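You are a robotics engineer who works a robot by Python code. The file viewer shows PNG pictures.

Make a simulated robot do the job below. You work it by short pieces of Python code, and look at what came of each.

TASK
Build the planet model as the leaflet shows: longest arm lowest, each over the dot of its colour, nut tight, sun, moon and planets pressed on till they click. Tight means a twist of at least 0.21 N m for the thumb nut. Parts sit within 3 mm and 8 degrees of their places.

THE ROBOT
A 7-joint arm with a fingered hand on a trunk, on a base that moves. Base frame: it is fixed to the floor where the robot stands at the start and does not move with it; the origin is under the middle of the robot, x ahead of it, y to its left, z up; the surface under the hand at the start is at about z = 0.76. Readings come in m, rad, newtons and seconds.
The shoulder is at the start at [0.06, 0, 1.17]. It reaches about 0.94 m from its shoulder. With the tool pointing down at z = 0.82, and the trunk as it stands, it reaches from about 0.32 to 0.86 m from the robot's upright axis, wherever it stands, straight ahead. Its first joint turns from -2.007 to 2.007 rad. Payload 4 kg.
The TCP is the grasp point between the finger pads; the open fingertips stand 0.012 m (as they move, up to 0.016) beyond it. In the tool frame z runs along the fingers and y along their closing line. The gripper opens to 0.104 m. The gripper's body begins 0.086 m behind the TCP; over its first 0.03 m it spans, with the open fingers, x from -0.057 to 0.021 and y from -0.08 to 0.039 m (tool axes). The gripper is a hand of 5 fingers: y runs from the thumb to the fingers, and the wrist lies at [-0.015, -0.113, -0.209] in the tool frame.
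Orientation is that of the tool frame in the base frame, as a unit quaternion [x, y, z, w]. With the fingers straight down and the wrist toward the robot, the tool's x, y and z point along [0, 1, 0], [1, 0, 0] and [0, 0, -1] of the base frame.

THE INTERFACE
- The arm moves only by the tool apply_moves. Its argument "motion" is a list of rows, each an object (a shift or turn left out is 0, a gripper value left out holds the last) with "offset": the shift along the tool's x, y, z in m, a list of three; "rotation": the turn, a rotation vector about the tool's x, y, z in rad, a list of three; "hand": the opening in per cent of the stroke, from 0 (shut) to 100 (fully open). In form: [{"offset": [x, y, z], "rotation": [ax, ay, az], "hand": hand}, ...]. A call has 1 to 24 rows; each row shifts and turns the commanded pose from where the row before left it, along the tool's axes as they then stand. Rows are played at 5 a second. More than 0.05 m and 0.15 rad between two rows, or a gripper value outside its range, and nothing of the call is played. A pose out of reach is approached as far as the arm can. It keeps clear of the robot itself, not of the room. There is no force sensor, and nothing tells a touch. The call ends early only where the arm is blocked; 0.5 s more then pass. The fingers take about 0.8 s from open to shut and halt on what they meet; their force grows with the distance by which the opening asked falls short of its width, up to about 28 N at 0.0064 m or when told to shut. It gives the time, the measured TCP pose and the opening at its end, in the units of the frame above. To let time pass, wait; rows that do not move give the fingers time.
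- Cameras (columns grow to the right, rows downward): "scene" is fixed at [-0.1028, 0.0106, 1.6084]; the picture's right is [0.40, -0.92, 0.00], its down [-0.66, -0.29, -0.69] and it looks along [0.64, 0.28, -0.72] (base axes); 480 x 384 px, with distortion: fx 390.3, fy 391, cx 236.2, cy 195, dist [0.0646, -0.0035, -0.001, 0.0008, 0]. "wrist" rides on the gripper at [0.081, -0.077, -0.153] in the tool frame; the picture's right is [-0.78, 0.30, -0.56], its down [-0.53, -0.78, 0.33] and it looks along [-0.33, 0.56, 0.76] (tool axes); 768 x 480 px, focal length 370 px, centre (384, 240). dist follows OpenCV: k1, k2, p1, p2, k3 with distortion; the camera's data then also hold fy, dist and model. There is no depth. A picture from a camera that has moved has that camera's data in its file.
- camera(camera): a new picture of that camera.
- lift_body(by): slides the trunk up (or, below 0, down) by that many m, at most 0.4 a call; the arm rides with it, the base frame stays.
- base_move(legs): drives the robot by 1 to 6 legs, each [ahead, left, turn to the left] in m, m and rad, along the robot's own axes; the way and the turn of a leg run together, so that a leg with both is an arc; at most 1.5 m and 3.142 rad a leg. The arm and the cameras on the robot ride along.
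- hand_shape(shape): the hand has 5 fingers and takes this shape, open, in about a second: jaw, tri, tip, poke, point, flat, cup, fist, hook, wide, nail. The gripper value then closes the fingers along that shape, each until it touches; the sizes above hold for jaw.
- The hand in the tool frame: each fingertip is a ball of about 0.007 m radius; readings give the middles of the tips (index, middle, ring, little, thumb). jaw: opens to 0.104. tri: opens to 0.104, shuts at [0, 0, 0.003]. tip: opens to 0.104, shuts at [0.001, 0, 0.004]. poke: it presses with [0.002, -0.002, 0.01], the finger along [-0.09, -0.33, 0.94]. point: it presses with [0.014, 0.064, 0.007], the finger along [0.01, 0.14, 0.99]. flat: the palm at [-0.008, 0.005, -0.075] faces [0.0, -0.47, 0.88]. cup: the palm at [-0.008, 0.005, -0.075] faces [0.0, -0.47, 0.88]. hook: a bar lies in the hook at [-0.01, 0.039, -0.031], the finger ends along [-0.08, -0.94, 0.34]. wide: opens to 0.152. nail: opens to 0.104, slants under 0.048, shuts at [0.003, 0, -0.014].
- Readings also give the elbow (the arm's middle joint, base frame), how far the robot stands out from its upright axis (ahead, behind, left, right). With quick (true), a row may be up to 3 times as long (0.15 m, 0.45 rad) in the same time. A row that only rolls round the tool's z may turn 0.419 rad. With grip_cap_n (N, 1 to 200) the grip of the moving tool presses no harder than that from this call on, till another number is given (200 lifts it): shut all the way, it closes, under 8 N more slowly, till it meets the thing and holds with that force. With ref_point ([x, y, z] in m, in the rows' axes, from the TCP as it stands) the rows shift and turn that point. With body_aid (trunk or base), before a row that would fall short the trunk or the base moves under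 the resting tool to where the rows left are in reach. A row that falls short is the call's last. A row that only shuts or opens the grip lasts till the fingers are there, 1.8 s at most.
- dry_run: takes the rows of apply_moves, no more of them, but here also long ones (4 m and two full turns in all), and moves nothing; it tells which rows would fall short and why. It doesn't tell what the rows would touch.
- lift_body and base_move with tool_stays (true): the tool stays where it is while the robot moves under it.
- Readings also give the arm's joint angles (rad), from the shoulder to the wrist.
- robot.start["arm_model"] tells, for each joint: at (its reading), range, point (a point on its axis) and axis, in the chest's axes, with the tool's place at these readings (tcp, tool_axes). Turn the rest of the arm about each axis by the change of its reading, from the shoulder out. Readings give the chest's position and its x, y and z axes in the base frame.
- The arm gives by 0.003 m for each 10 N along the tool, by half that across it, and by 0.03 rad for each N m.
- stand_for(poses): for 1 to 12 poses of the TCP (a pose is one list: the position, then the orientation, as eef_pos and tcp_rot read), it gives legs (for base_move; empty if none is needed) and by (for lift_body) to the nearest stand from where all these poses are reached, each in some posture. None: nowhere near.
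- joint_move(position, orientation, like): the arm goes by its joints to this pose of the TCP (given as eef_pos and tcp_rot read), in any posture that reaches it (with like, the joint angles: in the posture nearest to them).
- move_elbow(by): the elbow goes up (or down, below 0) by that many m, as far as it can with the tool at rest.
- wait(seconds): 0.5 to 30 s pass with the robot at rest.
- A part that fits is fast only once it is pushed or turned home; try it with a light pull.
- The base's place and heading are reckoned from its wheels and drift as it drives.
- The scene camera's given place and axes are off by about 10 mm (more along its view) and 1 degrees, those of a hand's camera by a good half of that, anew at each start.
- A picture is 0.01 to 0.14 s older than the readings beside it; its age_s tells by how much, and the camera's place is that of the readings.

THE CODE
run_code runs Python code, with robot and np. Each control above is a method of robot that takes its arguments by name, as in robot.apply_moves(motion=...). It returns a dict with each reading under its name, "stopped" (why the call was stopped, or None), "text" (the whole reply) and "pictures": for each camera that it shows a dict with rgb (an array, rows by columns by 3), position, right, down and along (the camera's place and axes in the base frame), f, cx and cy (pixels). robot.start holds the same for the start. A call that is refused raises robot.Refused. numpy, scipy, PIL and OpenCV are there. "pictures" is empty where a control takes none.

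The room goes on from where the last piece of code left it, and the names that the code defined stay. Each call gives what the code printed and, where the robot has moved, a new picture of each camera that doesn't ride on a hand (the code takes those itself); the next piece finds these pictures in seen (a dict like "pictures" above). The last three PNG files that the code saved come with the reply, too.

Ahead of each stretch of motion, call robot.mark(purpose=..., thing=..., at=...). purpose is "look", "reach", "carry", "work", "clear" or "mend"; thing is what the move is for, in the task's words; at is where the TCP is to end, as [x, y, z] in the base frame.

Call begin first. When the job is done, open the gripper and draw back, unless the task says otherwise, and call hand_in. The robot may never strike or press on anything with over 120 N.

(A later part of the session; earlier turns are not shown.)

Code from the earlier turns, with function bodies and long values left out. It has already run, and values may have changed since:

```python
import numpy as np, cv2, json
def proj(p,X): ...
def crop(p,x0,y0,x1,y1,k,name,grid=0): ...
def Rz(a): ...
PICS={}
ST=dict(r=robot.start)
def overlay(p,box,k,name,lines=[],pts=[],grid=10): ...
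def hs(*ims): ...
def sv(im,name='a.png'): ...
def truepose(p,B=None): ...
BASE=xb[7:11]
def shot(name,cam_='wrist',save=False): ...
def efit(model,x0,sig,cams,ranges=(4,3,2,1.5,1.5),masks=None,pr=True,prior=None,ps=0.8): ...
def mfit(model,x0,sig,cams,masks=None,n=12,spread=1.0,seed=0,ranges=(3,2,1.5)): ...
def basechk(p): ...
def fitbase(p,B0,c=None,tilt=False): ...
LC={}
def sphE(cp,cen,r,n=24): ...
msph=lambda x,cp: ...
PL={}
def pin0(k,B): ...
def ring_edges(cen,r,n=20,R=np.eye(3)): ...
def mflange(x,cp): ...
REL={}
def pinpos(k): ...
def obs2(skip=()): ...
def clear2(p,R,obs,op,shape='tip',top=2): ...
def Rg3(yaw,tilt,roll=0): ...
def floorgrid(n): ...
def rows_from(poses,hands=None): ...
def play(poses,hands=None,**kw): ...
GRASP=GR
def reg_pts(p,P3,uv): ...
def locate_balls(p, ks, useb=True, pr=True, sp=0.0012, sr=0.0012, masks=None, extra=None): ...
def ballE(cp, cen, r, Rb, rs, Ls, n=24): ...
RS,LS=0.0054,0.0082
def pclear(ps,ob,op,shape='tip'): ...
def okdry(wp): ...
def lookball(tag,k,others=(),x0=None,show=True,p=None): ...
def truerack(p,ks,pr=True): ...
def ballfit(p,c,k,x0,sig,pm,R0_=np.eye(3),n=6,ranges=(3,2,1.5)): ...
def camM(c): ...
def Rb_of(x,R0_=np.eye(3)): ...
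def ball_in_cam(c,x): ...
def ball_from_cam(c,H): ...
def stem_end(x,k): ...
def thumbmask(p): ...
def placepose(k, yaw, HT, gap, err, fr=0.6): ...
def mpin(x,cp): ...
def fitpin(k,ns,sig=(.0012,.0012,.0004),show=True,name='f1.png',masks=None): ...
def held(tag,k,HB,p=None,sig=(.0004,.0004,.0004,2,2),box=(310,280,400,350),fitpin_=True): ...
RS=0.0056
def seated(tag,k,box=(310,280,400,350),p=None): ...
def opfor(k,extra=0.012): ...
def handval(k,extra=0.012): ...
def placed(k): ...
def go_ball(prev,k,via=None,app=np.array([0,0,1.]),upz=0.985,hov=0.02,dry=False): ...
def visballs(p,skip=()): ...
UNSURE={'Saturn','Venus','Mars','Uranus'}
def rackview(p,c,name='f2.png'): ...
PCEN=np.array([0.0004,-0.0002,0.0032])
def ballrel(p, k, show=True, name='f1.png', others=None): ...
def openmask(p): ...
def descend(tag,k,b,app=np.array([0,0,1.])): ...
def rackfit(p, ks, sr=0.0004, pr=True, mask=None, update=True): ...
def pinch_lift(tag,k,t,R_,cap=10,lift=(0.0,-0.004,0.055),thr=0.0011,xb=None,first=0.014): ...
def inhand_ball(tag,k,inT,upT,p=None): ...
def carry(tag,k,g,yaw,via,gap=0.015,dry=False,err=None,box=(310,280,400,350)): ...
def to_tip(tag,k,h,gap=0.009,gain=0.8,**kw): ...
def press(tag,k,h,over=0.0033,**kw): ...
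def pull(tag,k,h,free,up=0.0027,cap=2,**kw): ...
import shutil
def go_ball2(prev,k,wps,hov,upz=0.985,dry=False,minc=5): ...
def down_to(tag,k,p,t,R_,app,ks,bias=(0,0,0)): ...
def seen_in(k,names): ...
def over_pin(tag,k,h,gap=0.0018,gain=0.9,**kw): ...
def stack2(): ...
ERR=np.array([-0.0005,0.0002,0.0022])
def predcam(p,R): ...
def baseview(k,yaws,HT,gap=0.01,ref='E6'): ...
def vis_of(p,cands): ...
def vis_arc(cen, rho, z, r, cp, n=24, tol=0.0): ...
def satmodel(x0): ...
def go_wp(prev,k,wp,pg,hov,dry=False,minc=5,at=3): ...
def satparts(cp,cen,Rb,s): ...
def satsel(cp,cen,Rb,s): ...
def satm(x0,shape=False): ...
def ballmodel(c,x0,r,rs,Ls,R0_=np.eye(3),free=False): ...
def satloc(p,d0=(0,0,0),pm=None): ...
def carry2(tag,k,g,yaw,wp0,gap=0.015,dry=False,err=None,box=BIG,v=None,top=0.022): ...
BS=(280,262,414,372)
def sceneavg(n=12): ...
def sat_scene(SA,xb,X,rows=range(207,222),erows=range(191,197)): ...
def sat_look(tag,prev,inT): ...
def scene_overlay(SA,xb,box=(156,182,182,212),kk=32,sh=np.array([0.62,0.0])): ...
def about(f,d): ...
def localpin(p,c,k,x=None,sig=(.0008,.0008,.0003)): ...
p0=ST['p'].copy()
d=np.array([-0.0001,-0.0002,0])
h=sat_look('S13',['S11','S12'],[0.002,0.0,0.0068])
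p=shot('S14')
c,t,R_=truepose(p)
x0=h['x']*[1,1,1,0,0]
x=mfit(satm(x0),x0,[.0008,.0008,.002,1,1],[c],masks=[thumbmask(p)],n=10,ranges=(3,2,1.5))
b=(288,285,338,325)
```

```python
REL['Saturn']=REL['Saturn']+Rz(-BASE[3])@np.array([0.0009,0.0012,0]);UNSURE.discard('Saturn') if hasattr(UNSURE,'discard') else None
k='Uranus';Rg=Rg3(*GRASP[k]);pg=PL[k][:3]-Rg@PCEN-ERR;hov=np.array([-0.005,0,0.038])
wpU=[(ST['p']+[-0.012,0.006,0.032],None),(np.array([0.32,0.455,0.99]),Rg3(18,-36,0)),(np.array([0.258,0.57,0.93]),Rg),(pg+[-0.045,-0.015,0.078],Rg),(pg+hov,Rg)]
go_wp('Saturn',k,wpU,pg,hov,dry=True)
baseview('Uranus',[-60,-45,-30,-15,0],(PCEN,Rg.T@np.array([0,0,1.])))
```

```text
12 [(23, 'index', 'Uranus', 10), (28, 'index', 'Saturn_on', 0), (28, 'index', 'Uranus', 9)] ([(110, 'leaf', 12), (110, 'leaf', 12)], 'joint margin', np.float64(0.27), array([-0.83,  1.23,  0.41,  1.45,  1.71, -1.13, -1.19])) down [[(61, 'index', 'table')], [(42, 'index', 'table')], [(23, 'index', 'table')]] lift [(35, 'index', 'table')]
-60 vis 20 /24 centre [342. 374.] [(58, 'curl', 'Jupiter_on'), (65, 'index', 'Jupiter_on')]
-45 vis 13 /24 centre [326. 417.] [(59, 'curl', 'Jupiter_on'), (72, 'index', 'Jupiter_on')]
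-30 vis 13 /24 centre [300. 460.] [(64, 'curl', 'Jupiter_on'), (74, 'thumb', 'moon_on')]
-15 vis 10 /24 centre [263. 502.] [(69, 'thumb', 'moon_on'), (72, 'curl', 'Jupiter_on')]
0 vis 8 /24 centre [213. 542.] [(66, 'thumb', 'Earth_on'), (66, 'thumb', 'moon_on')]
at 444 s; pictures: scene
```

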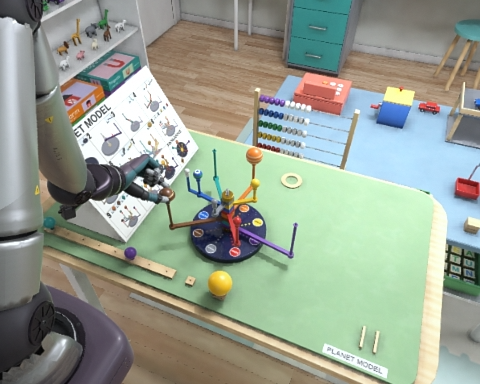

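```python
go_wp('Saturn',k,wpU,pg,hov)
P=shot('W0');ks=visballs(P);print(ks);c,t,R_=rackfit(P,ks,sr=0.0002,update=False);rackview(P,c);print((R_.T@(PL[k][:3]-t)*1e3).round(1))
```

```text
12 [(23, 'index', 'Uranus', 10), (28, 'index', 'Saturn_on', 0), (28, 'index', 'Uranus', 9)] ([(110, 'leaf', 12), (110, 'leaf', 12)], 'joint margin', np.float64(0.27), array([-0.83,  1.23,  0.41,  1.45,  1.71, -1.13, -1.19])) down [[(61, 'index', 'table')], [(42, 'index', 'table')], [(23, 'index', 'table')]] lift [(35, 'index', 'table')]
t 445.5 pos [0.4144 0.4206 0.9564] err mm [-1.1 -0.3  2.5] rot err deg [ 0.21 -0.13  0.01] w 0.0473 stop None q [-0.29  0.65  0.19  2.29  0.83 -0.92 -1.33]
t 448.5 pos [0.319  0.7386 0.8431] err mm [ 0.6 -0.1  2.3] rot err deg [-0.1  -0.24 -0.13] w 0.044 stop None q [-0.82  1.12  0.44  1.52  1.75 -1.16 -1.22]
W0 cam-cmd mm [-0.1 -0.6  2.3] deg [-0.17 -0.02 -0.16]
['Uranus', 'Neptune']
rackfit d [-1.3 -0.1  0.2 -0.9  0.1  4.6] radii {'Uranus': np.float64(15.76), 'Neptune': np.float64(14.4)} true-cmd [-0.8 -0.5  2.6]
[15.5  5.1 38.5]
at 448 s; pictures: scene, f2.png
```

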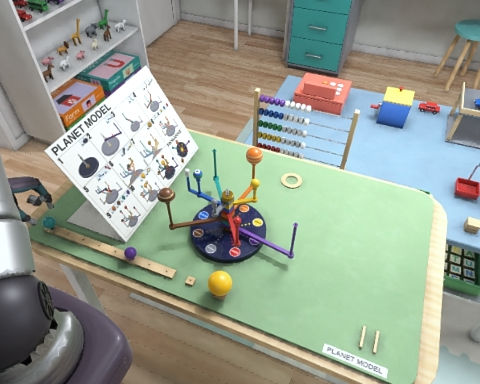

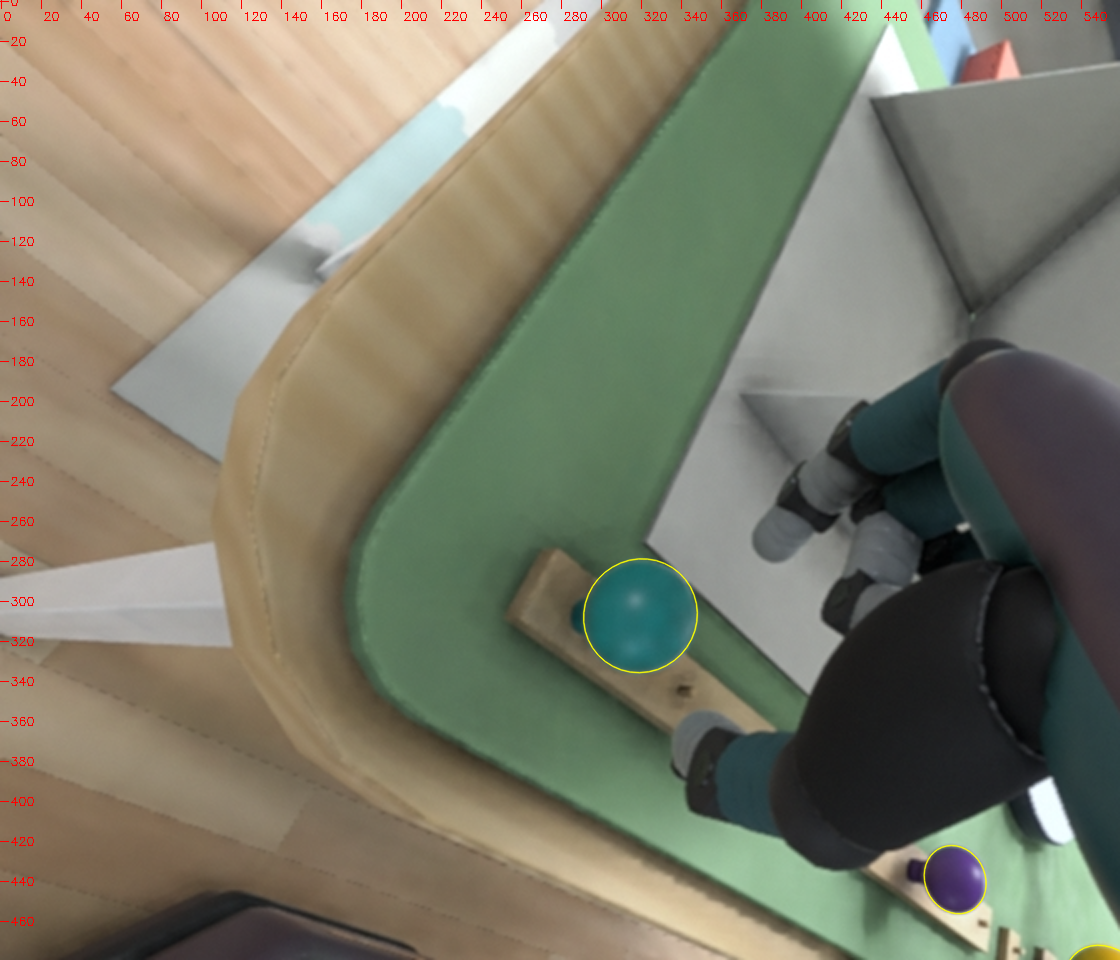

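```python
P2,c,t,R_=down_to('W1',k,P,t,R_,(0,0,1),ks,bias=(0.0003,0.0005,0.0003))
```

```text
t 449.8 pos [0.3236 0.738  0.8046] err mm [ 0.2 -0.8  2.6] rot err deg [-0.1  -0.24 -0.13] w 0.044 stop None q [-0.83  1.22  0.42  1.46  1.7  -1.14 -1.18]
W1 cam-cmd mm [0.2 1.1 1. ] deg [-0.21 -0.11 -0.07]
rackfit d [-0.8 -0.8  0.6 -0.2  0.1  2.7] radii {'Uranus': np.float64(15.56), 'Neptune': np.float64(14.44)} true-cmd [-0.3  0.5  1.6]
ball in tool [-0.6 -0.5  2.1]
at 450 s; pictures: scene, f2.png
```

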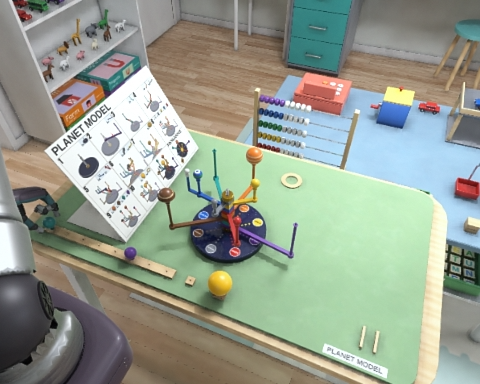

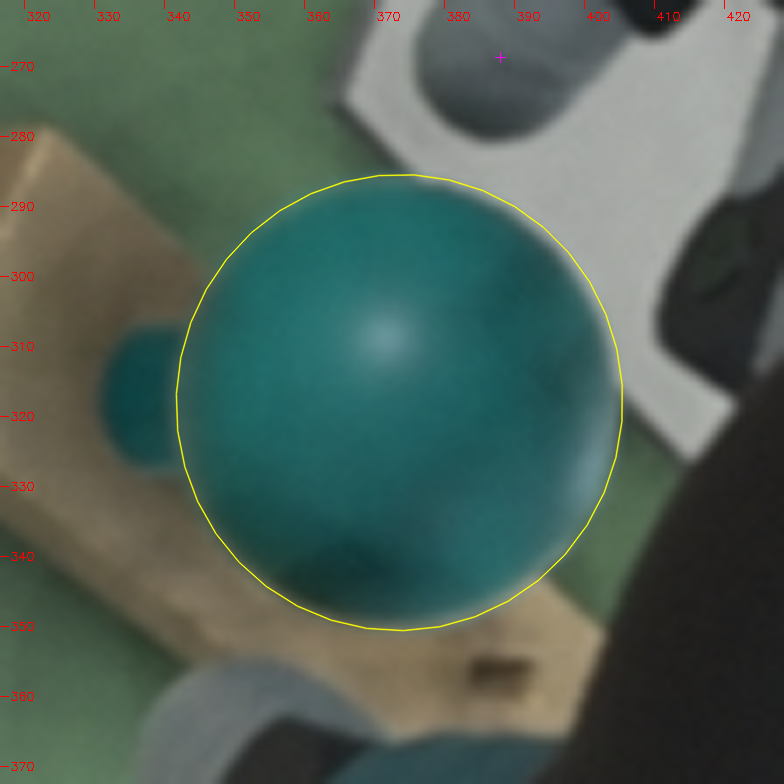

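```python
PL[k][3]=0.0157
_held0=held if '_held0' not in globals() else _held0
def held(tag,k,HB,p=None,sig=(.0004,.0004,.0004,2,2),box=(310,280,400,350),fitpin_=True,keep=True):
    # as before, but the ball keeps its distance from the camera (its apparent size is not trusted for that)
    p=p or shot(tag);c,t,R_=truepose(p);LC[tag]=c;x0=ball_from_cam(c,HB);r=PL[k][3]
    m=ballmodel(c,x0,r,RS,r+LS);x=efit(m,x0,sig,[c],masks=[thumbmask(p)],ranges=(3,2,1.5,1.2),pr=False);xf=x.copy()
    D0=np.linalg.norm(x0[:3]-c['position']);D=np.linalg.norm(x[:3]-c['position'])
    if keep: x[:3]=c['position']+(x[:3]-c['position'])*D0/D
    X=localpin(p,c,k,x) if fitpin_ else pinpos(k);off=stem_end(x,k)-X;los=x[:3]-c['position'];los=los[:2]/np.linalg.norm(los[:2])
    print('  ball in tool',(R_.T@(x[:3]-t)*1e3).round(1),'tilt',x[3:].round(1),'size pull',round((D-D0)*1e3,1),'pin local',((X-pinpos(k))*1e3).round(1),'stem end - flange',(off*1e3).round(1),'along/cross',round(off[:2]@los*1e3,1),round((los[0]*off[1]-los[1]*off[0])*1e3,1),ST['r']['fingertips'][0],ST['r']['fingertips'][4])
    kk=int(900/(box[2]-box[0]));sv(hs(crop(p,*box,kk,None,10),overlay(c,box,kk,None,m(xf,c['position'])+[(e,(255,0,0)) for e in mpin(X,c['position'])])),'f1.png')
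    return dict(p=p,c=c,t=t,R=R_,x=x,X=X,off=off,HB=ball_in_cam(c,x),err=t-p['cp'])
inT0=R_.T@(PL[k][:3]-t)
g=pinch_lift('W2',k,t,R_,cap=11,lift=(-0.04,-0.012,0.06),thr=0.0016)
```

```text
left to go (tool) [-1.  -0.3 -1.1]
t 451.4 pos [0.3236 0.7382 0.8046] err mm [ 0.2 -0.6  2.6] rot err deg [-0.1  -0.24 -0.13] w 0.0283 stop None q [-0.83  1.22  0.42  1.46  1.7  -1.13 -1.18]
[-0.0001, 0.0188, 0.0041] [0.0003, -0.0217, 0.0023]
t 453.2 pos [0.283  0.7265 0.8647] err mm [-0.4 -0.4  2.8] rot err deg [-0.02 -0.29  0.04] w 0.0282 stop None q [-0.83  1.05  0.48  1.64  1.76 -1.19 -1.14]
W2 cam-cmd mm [ 1.1 -1.4  2.3] deg [-0.12 -0.13 -0.05]
scores [32, 31, 31, 31, 31]
fit [ 0.2836  0.7234  0.8626  0.1859 -0.2949] sd [0.0002 0.0003 0.0002 0.5343 0.5247] med 0.23 50
in tool [-0.6 -0.5  2.1] -> [-1.2 -1.   2.3] tilt [ 0.2 -0.3] [-0.0001, 0.0188, 0.0041] [0.0003, -0.0217, 0.0023]
at 453 s; pictures: scene, f1.png
```

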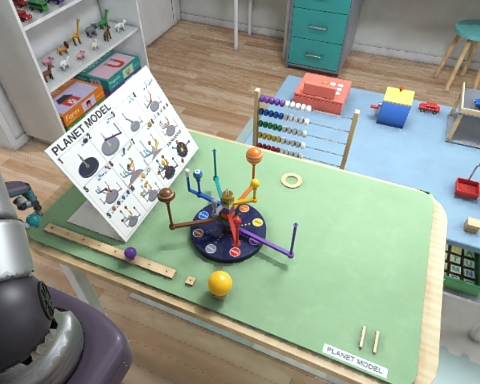

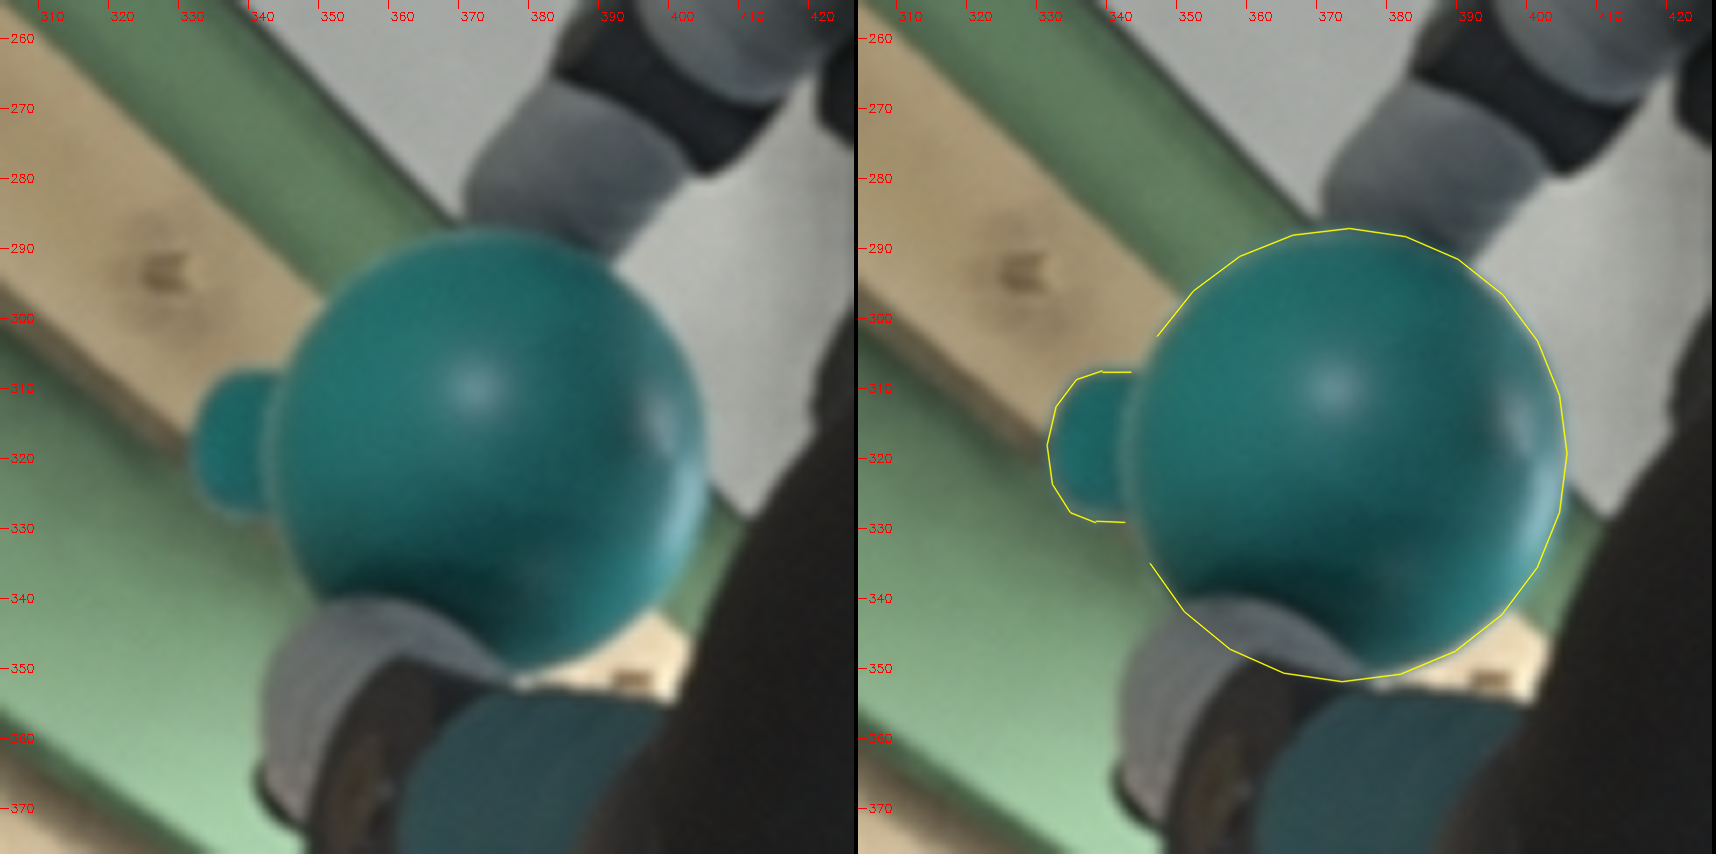

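```python
wp0=[((0.262,0.57,0.96),None),((0.37,0.43,1.04),Rg3(-12,-22,0)),((0.53,0.40,1.035),'P')]
for yaw in (-25,-35): ps=carry2('W4',k,g,yaw,wp0,gap=0.017,dry=True)
```

```text
17 [(39, 'curl', 'leaf', 1), (39, 'index', 'leaf', 2), (45, 'body', 'leaf', 0)] ([(154, 'leaf', 0), (154, 'leaf', 1)], 'joint margin', np.float64(0.43), array([-0.11,  1.04,  0.27,  1.14,  1.98, -0.98, -1.93])) ball (45, 'Saturn_on', 9) own rod 48 open at pin [(67, 'curl', 'Jupiter_on'), (73, 'thumb', 'moon_on')]
17 [(39, 'curl', 'leaf', 1), (39, 'index', 'leaf', 2), (45, 'body', 'leaf', 0)] ([(149, 'leaf', 16), (149, 'leaf', 16)], 'joint margin', np.float64(0.43), array([-0.14,  1.1 ,  0.26,  1.02,  2.05, -1.13, -1.87])) ball (45, 'Saturn_on', 9) own rod 48 open at pin [(62, 'curl', 'Jupiter_on'), (76, 'thumb', 'moon_on')]
at 453 s; pictures: scene
```

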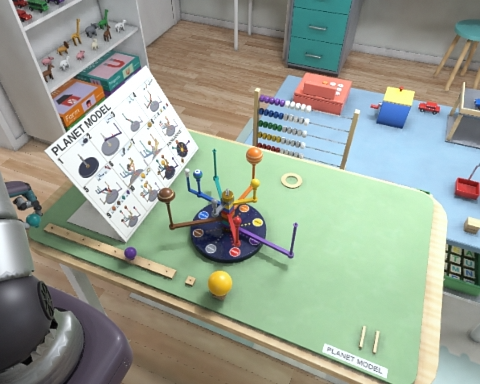

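```python
MID=(295,268,415,364)
h=carry2('W4',k,g,-28,wp0,gap=0.017,box=MID);print(h['err']*1e3)
SA=sceneavg(10);u=proj(SA,h['x'][:3]).astype(int);b=(u[0]-14,u[1]-12,u[0]+14,u[1]+36)
im=np.clip((SA['rgb'][b[1]:b[3],b[0]:b[2]]/255)**0.8*255,0,255).astype(np.uint8);sv(cv2.resize(im,None,fx=18,fy=18,interpolation=cv2.INTER_CUBIC),'f2.png');print(b)
```

```text
17 [(39, 'curl', 'leaf', 1), (39, 'index', 'leaf', 2), (45, 'body', 'leaf', 0)] ([(154, 'leaf', 0), (154, 'leaf', 1)], 'joint margin', np.float64(0.43), array([-0.12,  1.05,  0.26,  1.11,  2.  , -1.03, -1.91])) ball (45, 'Saturn_on', 9) own rod 48 open at pin [(65, 'curl', 'Jupiter_on'), (74, 'thumb', 'moon_on')]
t 457.1 pos [0.635  0.3984 0.9608] err mm [-1.2 -0.6  0.9] rot err deg [-0.06 -0.07 -0.21] w 0.0282 stop None q [-0.12  1.04  0.27  1.12  1.99 -1.03 -1.9 ]
W4 cam-cmd mm [-0.4  0.4  1.2] deg [-0.15  0.01 -0.24]
locate n 12 d mm/mrad [-0.35 -0.62 -0.04  0.07  0.65  1.61] rms 0.11
  true-cmd mm [-0.6 -0.2  1.1] true [0.6356 0.3988 0.961 ]
  ball in tool [-1.5 -0.9  2.1] tilt [-0.9 -0.4] size pull 0.1 pin local [-0.  0. -0.] stem end - flange [ 0.  -1.  16.3] along/cross 1.0 0.0 [-0.0001, 0.0188, 0.0041] [-0.0014, -0.0224, 0.0031]
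[-0.6005 -0.2102  1.1342]
(np.int64(199), np.int64(127), np.int64(227), np.int64(175))
at 457 s; pictures: scene, f1.png, f2.png
```

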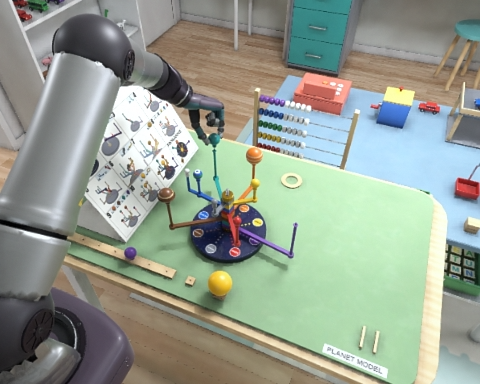

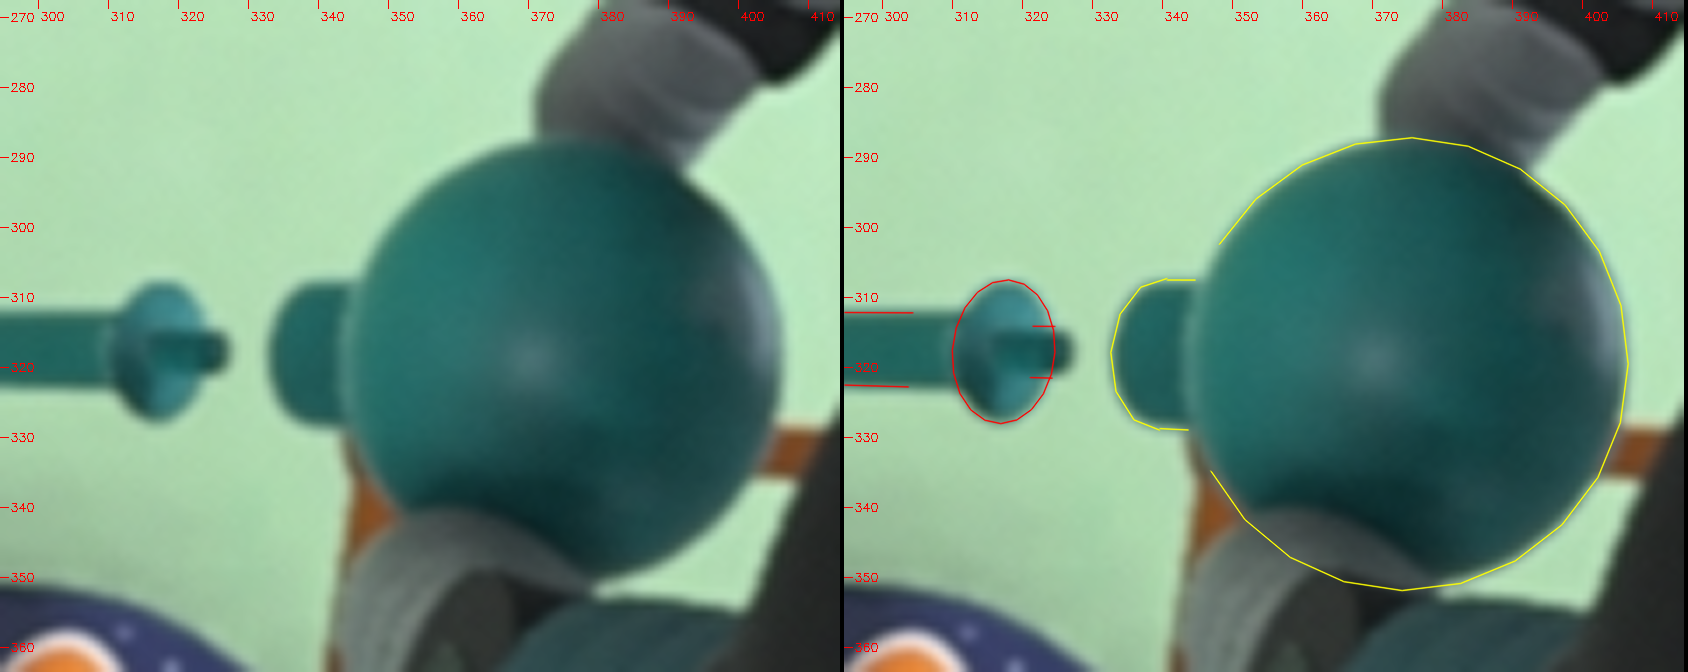

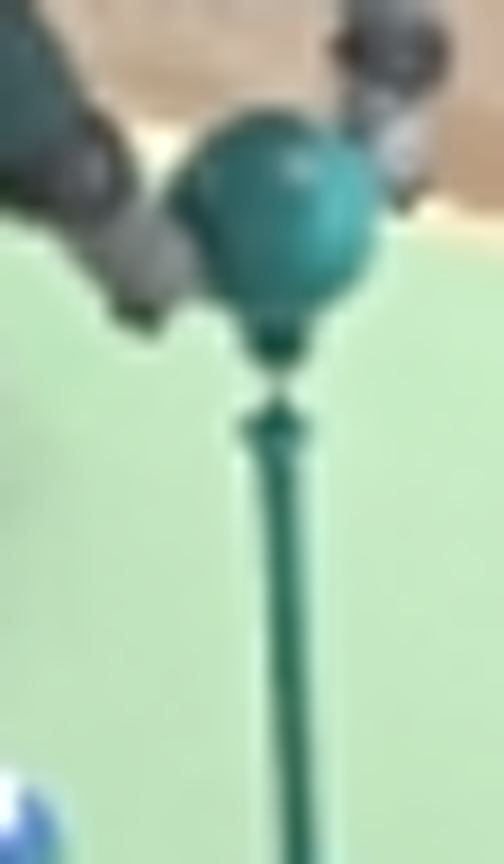

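```python
def scene_stem(SA,k,h,ch=0,rodlen=(0.012,0.06),w=5):
    I=SA['rgb'][:,:,ch];X=pinpos(k);A=proj(SA,np.array([X-[0,0,rodlen[1]],X-[0,0,rodlen[0]],X,X+[0,0,0.03]]));sl=(A[0,0]-A[3,0])/(A[0,1]-A[3,1]);ax=lambda y:A[2,0]+sl*(y-A[2,1])
    def cen(y):
        x0=int(round(ax(y)+0.6));seg=I[y,x0-w:x0+w+1];bg=np.linspace(seg[0],seg[-1],2*w+1);d=np.clip(bg-seg,0,None);d2=np.minimum(d,0.8*d.max())
        return x0-w+(d2*np.arange(2*w+1)).sum()/d2.sum()-ax(y),d.sum()/d.max()
    rod=np.array([cen(y) for y in range(int(A[1,1])+1,int(A[0,1]))]);s0=np.median(rod[:,0]);mm=np.linalg.norm(X-SA['position'])/SA['f']*1e3
    v=X-SA['position'];rt=np.array([v[1],-v[0],0]);rt/=np.linalg.norm(rt);E=stem_end(h['x'],k);ue=proj(SA,E)
    print('rod shift px',s0.round(2),'+-',rod[:,0].std().round(2),'flange row',A[2,1].round(1),'stem end row',ue[1].round(1),'right',rt.round(2),'wrist says',round(float(h['off']@rt)*1e3,1))
    for y in range(int(ue[1])-2,int(A[2,1])+3): c_,w_=cen(y);print('  row',y,'mm',round((c_-s0)*mm,2),'width',round(w_*mm,1))
scene_stem(SA,k,h)
```

```text
rod shift px 0.44 +- 0.04 flange row 150.8 stem end row 146.3 right [ 0.47 -0.89  0.  ] wrist says 0.9
  row 144 mm 0.44 width 13.9
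  row 145 mm 0.55 width 10.4
  row 146 mm 0.55 width 8.9
  row 147 mm 0.54 width 6.0
  row 148 mm 0.09 width 3.1
  row 149 mm 0.11 width 4.6
  row 150 mm -0.31 width 8.7
  row 151 mm -0.39 width 9.1
  row 152 mm -0.45 width 6.3
at 457 s; pictures: none, as the robot has not moved
```

```python
h=to_tip('W5',k,h,gap=0.0085,gain=0.7,box=MID);print(h['err']*1e3);SA=sceneavg(10);scene_stem(SA,k,h)
```

```text
t 458.1 pos [0.6365 0.3986 0.9544] err mm [ 0.3 -1.1  2.3] rot err deg [-0.1  -0.23 -0.18] w 0.0282 stop None q [-0.12  1.05  0.26  1.12  1.99 -1.02 -1.89]
W5 cam-cmd mm [ 0.3 -0.7  1.4] deg [-0.13 -0.13 -0.17]
locate n 12 d mm/mrad [-0.61  0.11  0.57  0.16  0.79  1.14] rms 0.1
  true-cmd mm [-0.2 -0.5  1.9] true [0.636  0.3992 0.954 ]
  ball in tool [-1.6 -0.9  2.1] tilt [-1.2 -0.5] size pull 0.1 pin local [-0.3 -0.   0.1] stem end - flange [ 0.7 -0.7  9.2] along/cross 0.7 0.7 [-0.0001, 0.0188, 0.0041] [-0.0014, -0.0224, 0.0031]
[-0.2146 -0.5162  1.9077]
rod shift px 0.45 +- 0.05 flange row 150.8 stem end row 148.2 right [ 0.47 -0.89  0.  ] wrist says 1.0
  row 146 mm -0.34 width 13.2
  row 147 mm 0.22 width 10.7
  row 148 mm 0.38 width 8.7
  row 149 mm 0.22 width 6.2
  row 150 mm -0.33 width 9.3
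  row 151 mm -0.46 width 8.8
  row 152 mm -0.46 width 6.3
at 458 s; pictures: scene, f1.png
```

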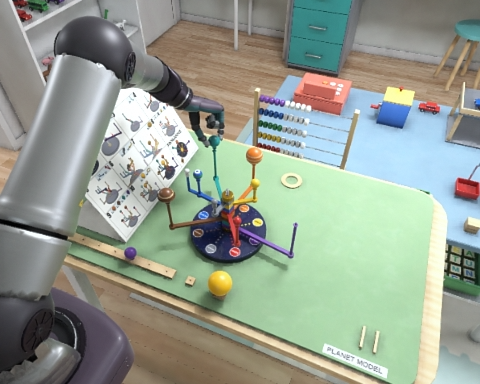

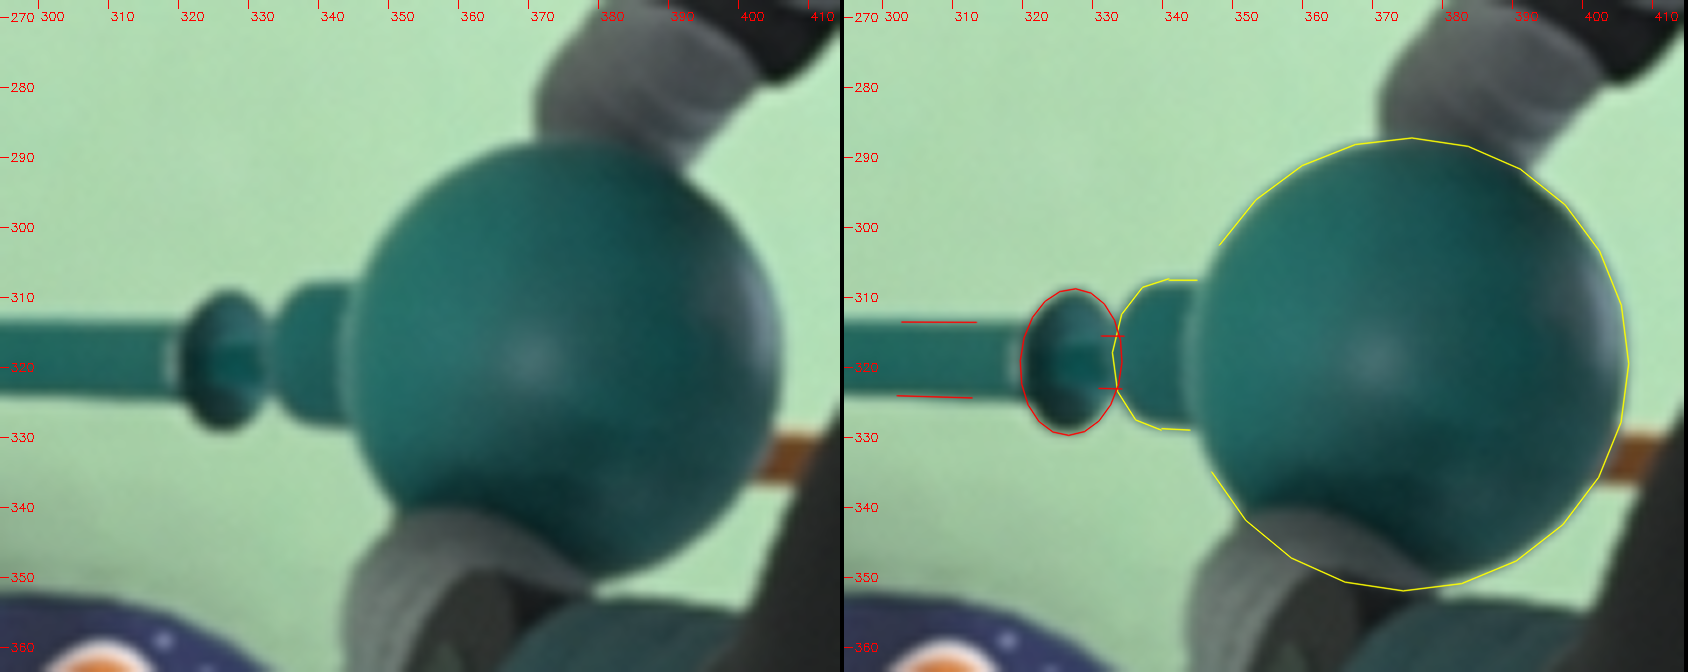

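```python
h['off'][:2]=[0.00075,-0.0003]
h=over_pin('W6',k,h,gain=1.0,gap=0.0018,box=MID);print(h['err']*1e3)
```

```text
t 459.3 pos [0.635  0.4001 0.9474] err mm [-0.5  0.1  2.7] rot err deg [-0.1  -0.23 -0.18] w 0.0282 stop None q [-0.12  1.06  0.26  1.12  1.98 -1.02 -1.88]
W6 cam-cmd mm [ 0.3 -0.5  1.1] deg [-0.01 -0.02 -0.16]
locate n 12 d mm/mrad [-0.35 -0.27  1.32 -0.4   0.69  0.77] rms 0.1
  true-cmd mm [ 0.  -0.8  2.5] true [0.6355 0.3992 0.9472]
  ball in tool [-1.5 -0.9  2.1] tilt [ 0.9 -0.3] size pull 0.1 pin local [-0.2 -0.1  0.2] stem end - flange [-0.1  0.2  2.2] along/cross -0.2 -0.1 [-0.0001, 0.0188, 0.0041] [-0.0014, -0.0224, 0.0031]
[ 0.0019 -0.8126  2.5156]
at 459 s; pictures: scene, f1.png
```

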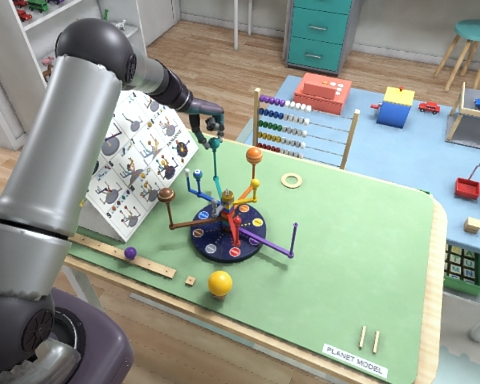

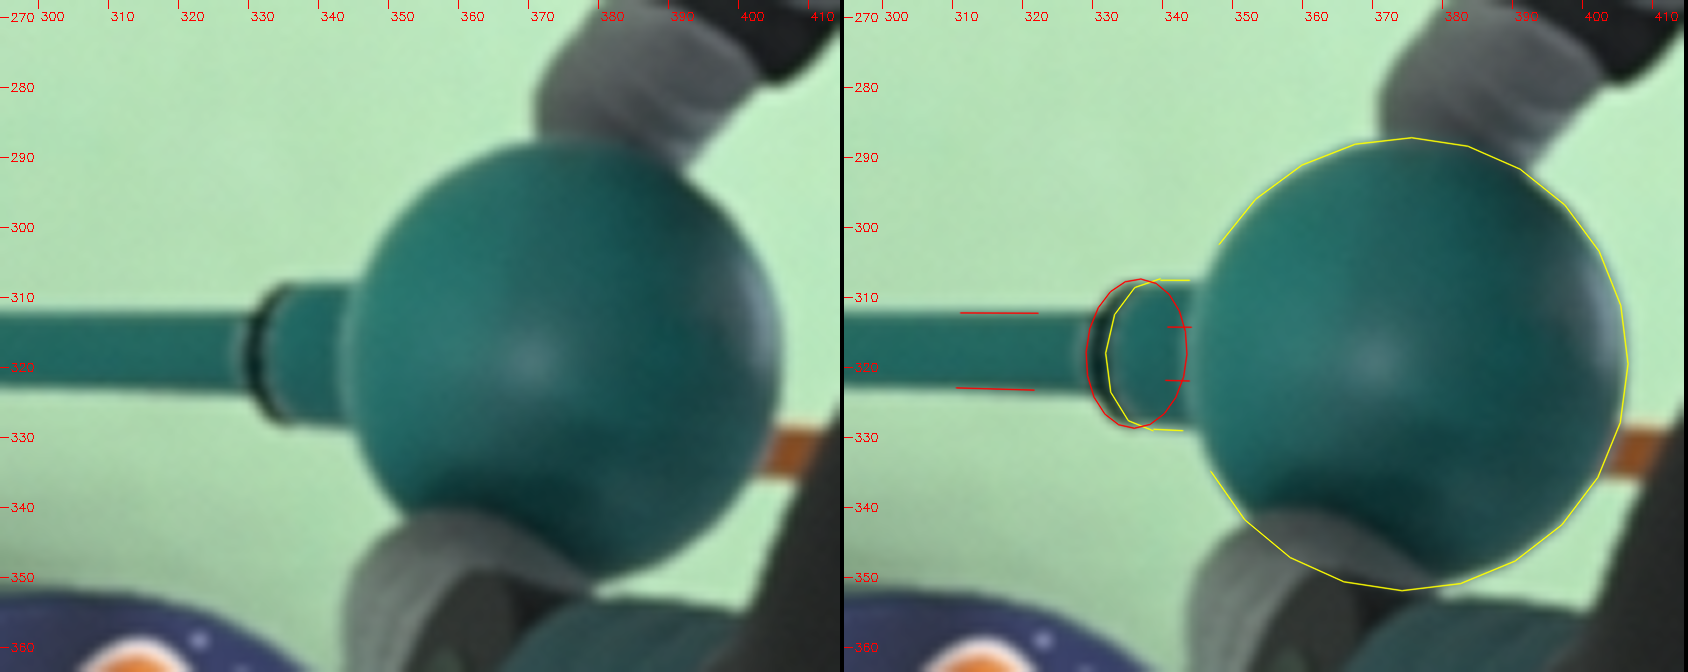

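```python
h=press('W7',k,h,over=0.0032,box=MID);print(h['err']*1e3);B_=fitbase(h['p'],BASE,tilt=True)
shutil.copy('f1.png','f0.png')
```

```text
t 460.1 pos [0.6351 0.3996 0.9447] err mm [-0.4 -0.3  5.4] rot err deg [-0.1  -0.23 -0.18] w 0.0282 stop None q [-0.12  1.07  0.26  1.12  1.98 -1.02 -1.87]
W7 cam-cmd mm [ 0.8 -0.9  5.2] deg [-0.07 -0.07 -0.15]
locate n 12 d mm/mrad [-0.53  0.63 -0.03  0.22  0.64  0.82] rms 0.08
  true-cmd mm [ 0.4 -0.2  5.1] true [0.6359 0.3997 0.9444]
  ball in tool [-1.9 -0.7  1.8] tilt [ 3.7 -0. ] size pull 0.2 pin local [ 0.  0. -0.] stem end - flange [0.1 1.6 0.1] along/cross -1.6 0.1 [-0.0001, 0.0188, 0.0041] [-0.0008, -0.0217, 0.0016]
[ 0.364  -0.1948  5.1247]
base n 12 [ 0.5013  0.2998  0.7878 -9.4367 -0.0218 -0.3213] rms 0.057063141618297716
at 460 s; pictures: scene, f1.png, f0.png
```

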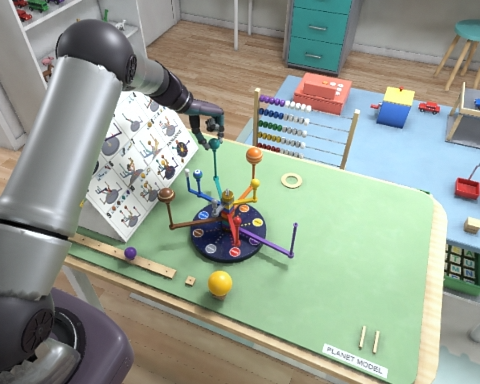

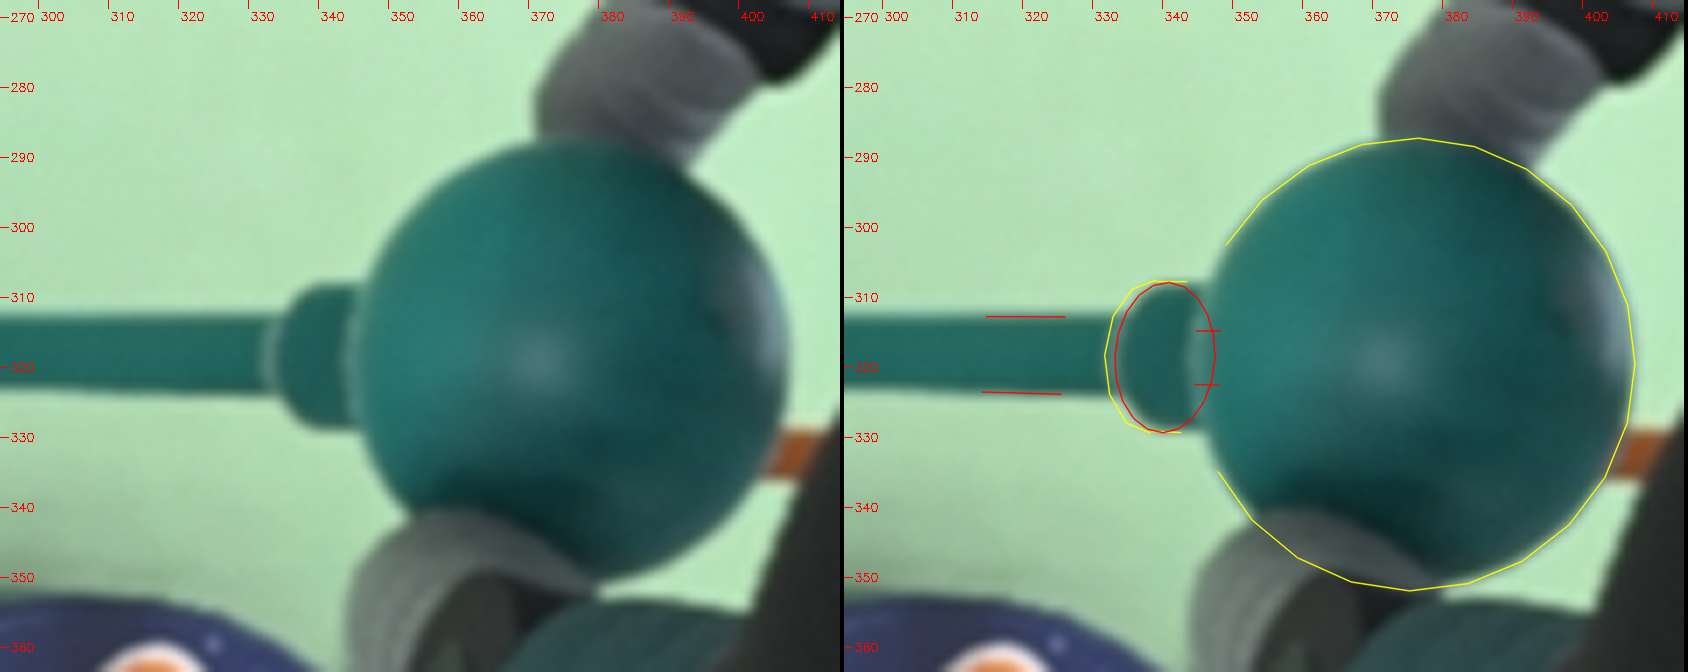

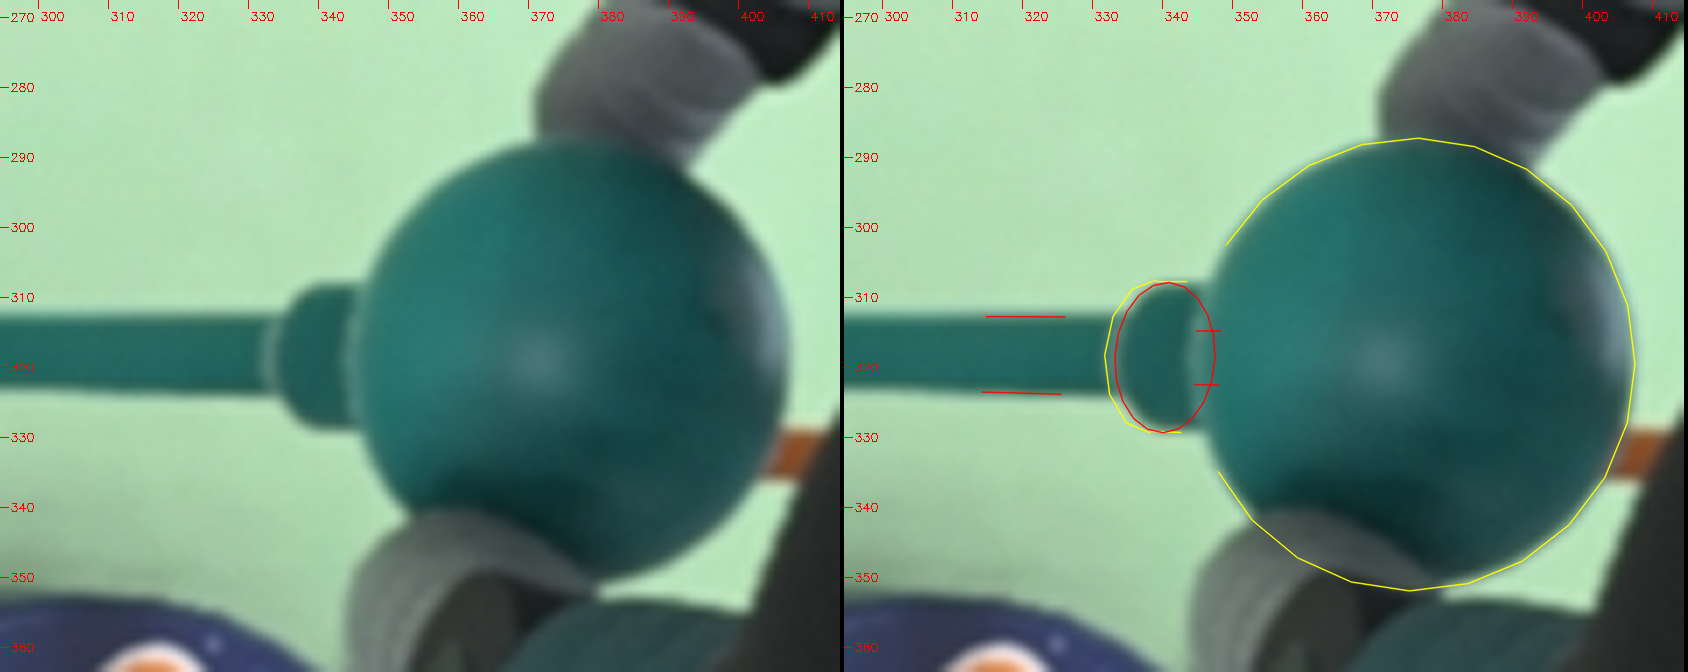

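```python
xs=pull('W8',k,h,0.0018,up=0.0035,box=MID)
b=(315,295,365,340);sv(hs(*[np.array(crop(PICS[n],*b,11,None,10)) for n in ('W6','W7','W8')]),'f2.png')
```

```text
t 461.3 pos [0.6358 0.4    0.9473] err mm [0.3 0.1 1.2] rot err deg [-0.09  0.06  0.03] w 0.0296 stop None q [-0.12  1.06  0.27  1.12  1.98 -1.02 -1.88]
W8 cam-cmd mm [ 0.3 -1.1  0.6] deg [-0.13 -0.03 -0.07]
locate n 12 d mm/mrad [-0.2   0.63  0.27  0.23  0.63  0.49] rms 0.1
  true-cmd mm [ 0.1 -0.5  0.9] true [0.6356 0.3994 0.947 ]
  gap mm -0.2 ball in tool [-0.7 -0.9  4.3] [-0.0002, 0.0194, 0.0045] [0.0001, -0.024, 0.0024]
at 461 s; pictures: scene, f1.png, f2.png
```

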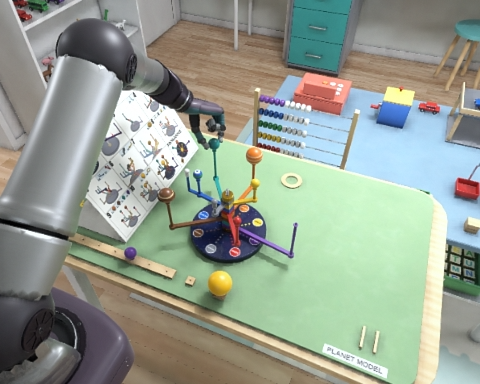

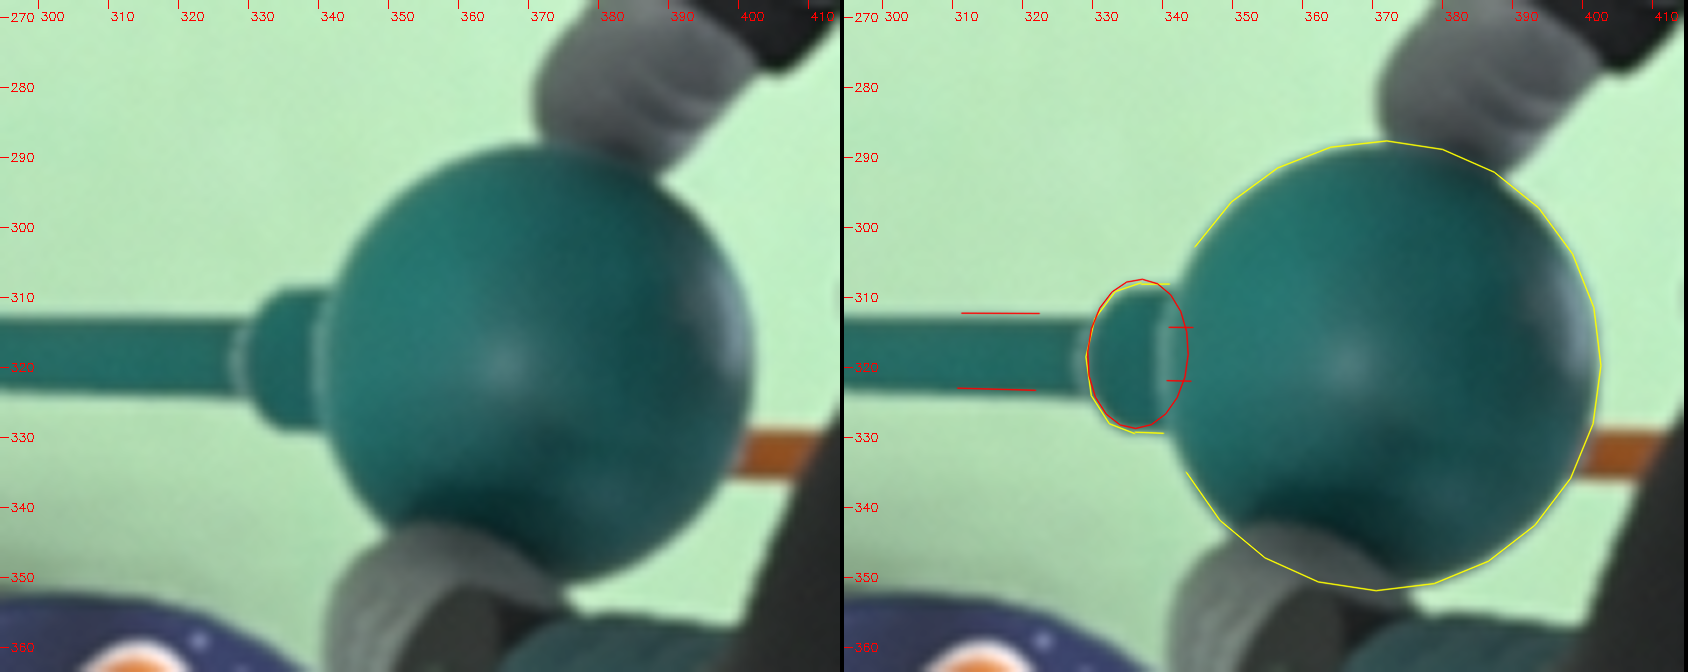

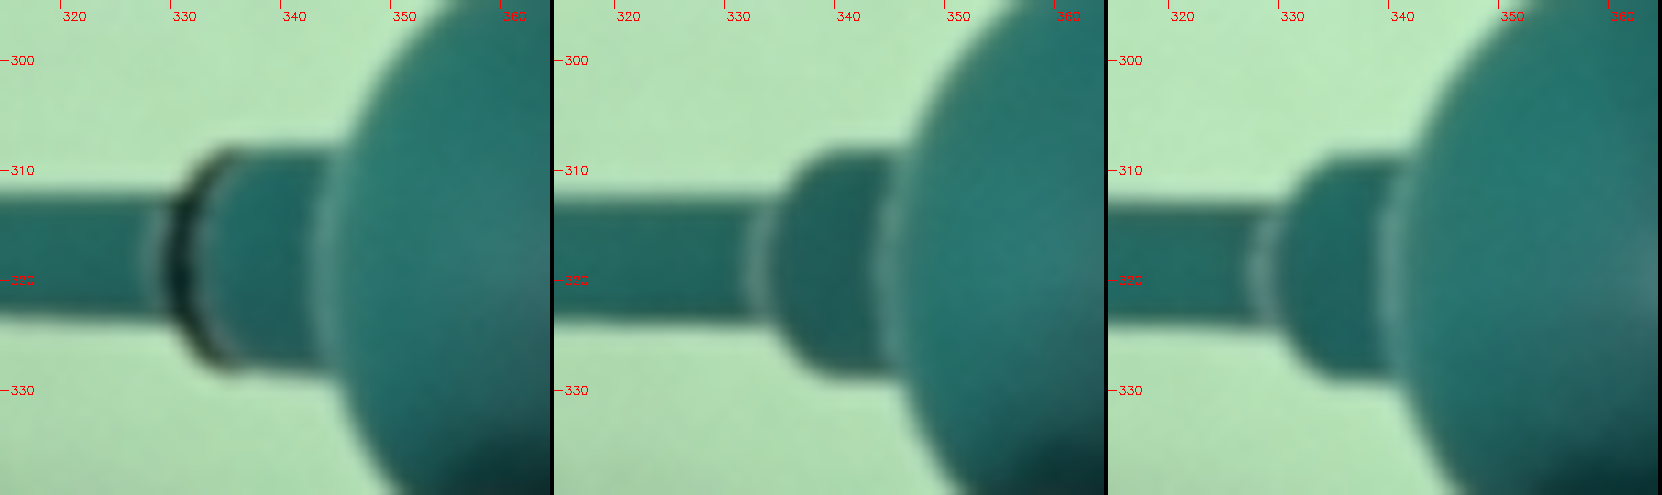

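```python
k='Neptune';PL[k][3]=0.0145;Rg=Rg3(*GRASP[k]);pg=PL[k][:3]-Rg@PCEN-ERR;hov=np.array([-0.003,0,0.038])
wpN=[(np.r_[ST['p'][:2],0.995],None),(np.array([0.47,0.42,1.035]),Rg3(-12,-21,0)),(np.array([0.335,0.46,1.0]),Rg),(pg+[-0.006,-0.004,0.085],Rg),(pg+hov,Rg)]
go_wp('Uranus',k,wpN,pg,hov,dry=True)
baseview('Neptune',[-30,-15,0,15,30],(PCEN,Rg.T@np.array([0,0,1.])))
```

```text
13 [(24, 'index', 'Neptune', 11), (32, 'index', 'Uranus_on', 0), (37, 'index', 'Neptune', 10)] ([(123, 'leaf', 13), (123, 'leaf', 13)], 'joint margin', np.float64(0.34), array([-0.39,  1.07,  0.31,  2.15,  1.06, -0.98, -0.67])) down [[(52, 'body', 'Saturn_on')], [(41, 'index', 'table')], [(22, 'index', 'table')]] lift [(34, 'index', 'table')]
-30 vis 6 /24 centre [-211.  240.] [(77, 'thumb', 'Mars_on'), (86, 'body', 'Mars_on')]
-15 vis 8 /24 centre [-124.  147.] [(82, 'thumb', 'Mars_on'), (87, 'body', 'Mars_on')]
0 vis 9 /24 centre [-24.  92.] [(90, 'thumb', 'Mars_on'), (94, 'body', 'Mars_on')]
15 vis 11 /24 centre [69. 70.] [(89, 'index', 'Venus_on'), (97, 'body', 'Venus_on')]
30 vis 14 /24 centre [148.  72.] [(84, 'index', 'Venus_on'), (97, 'curl', 'Venus_on')]
at 461 s; pictures: scene
```

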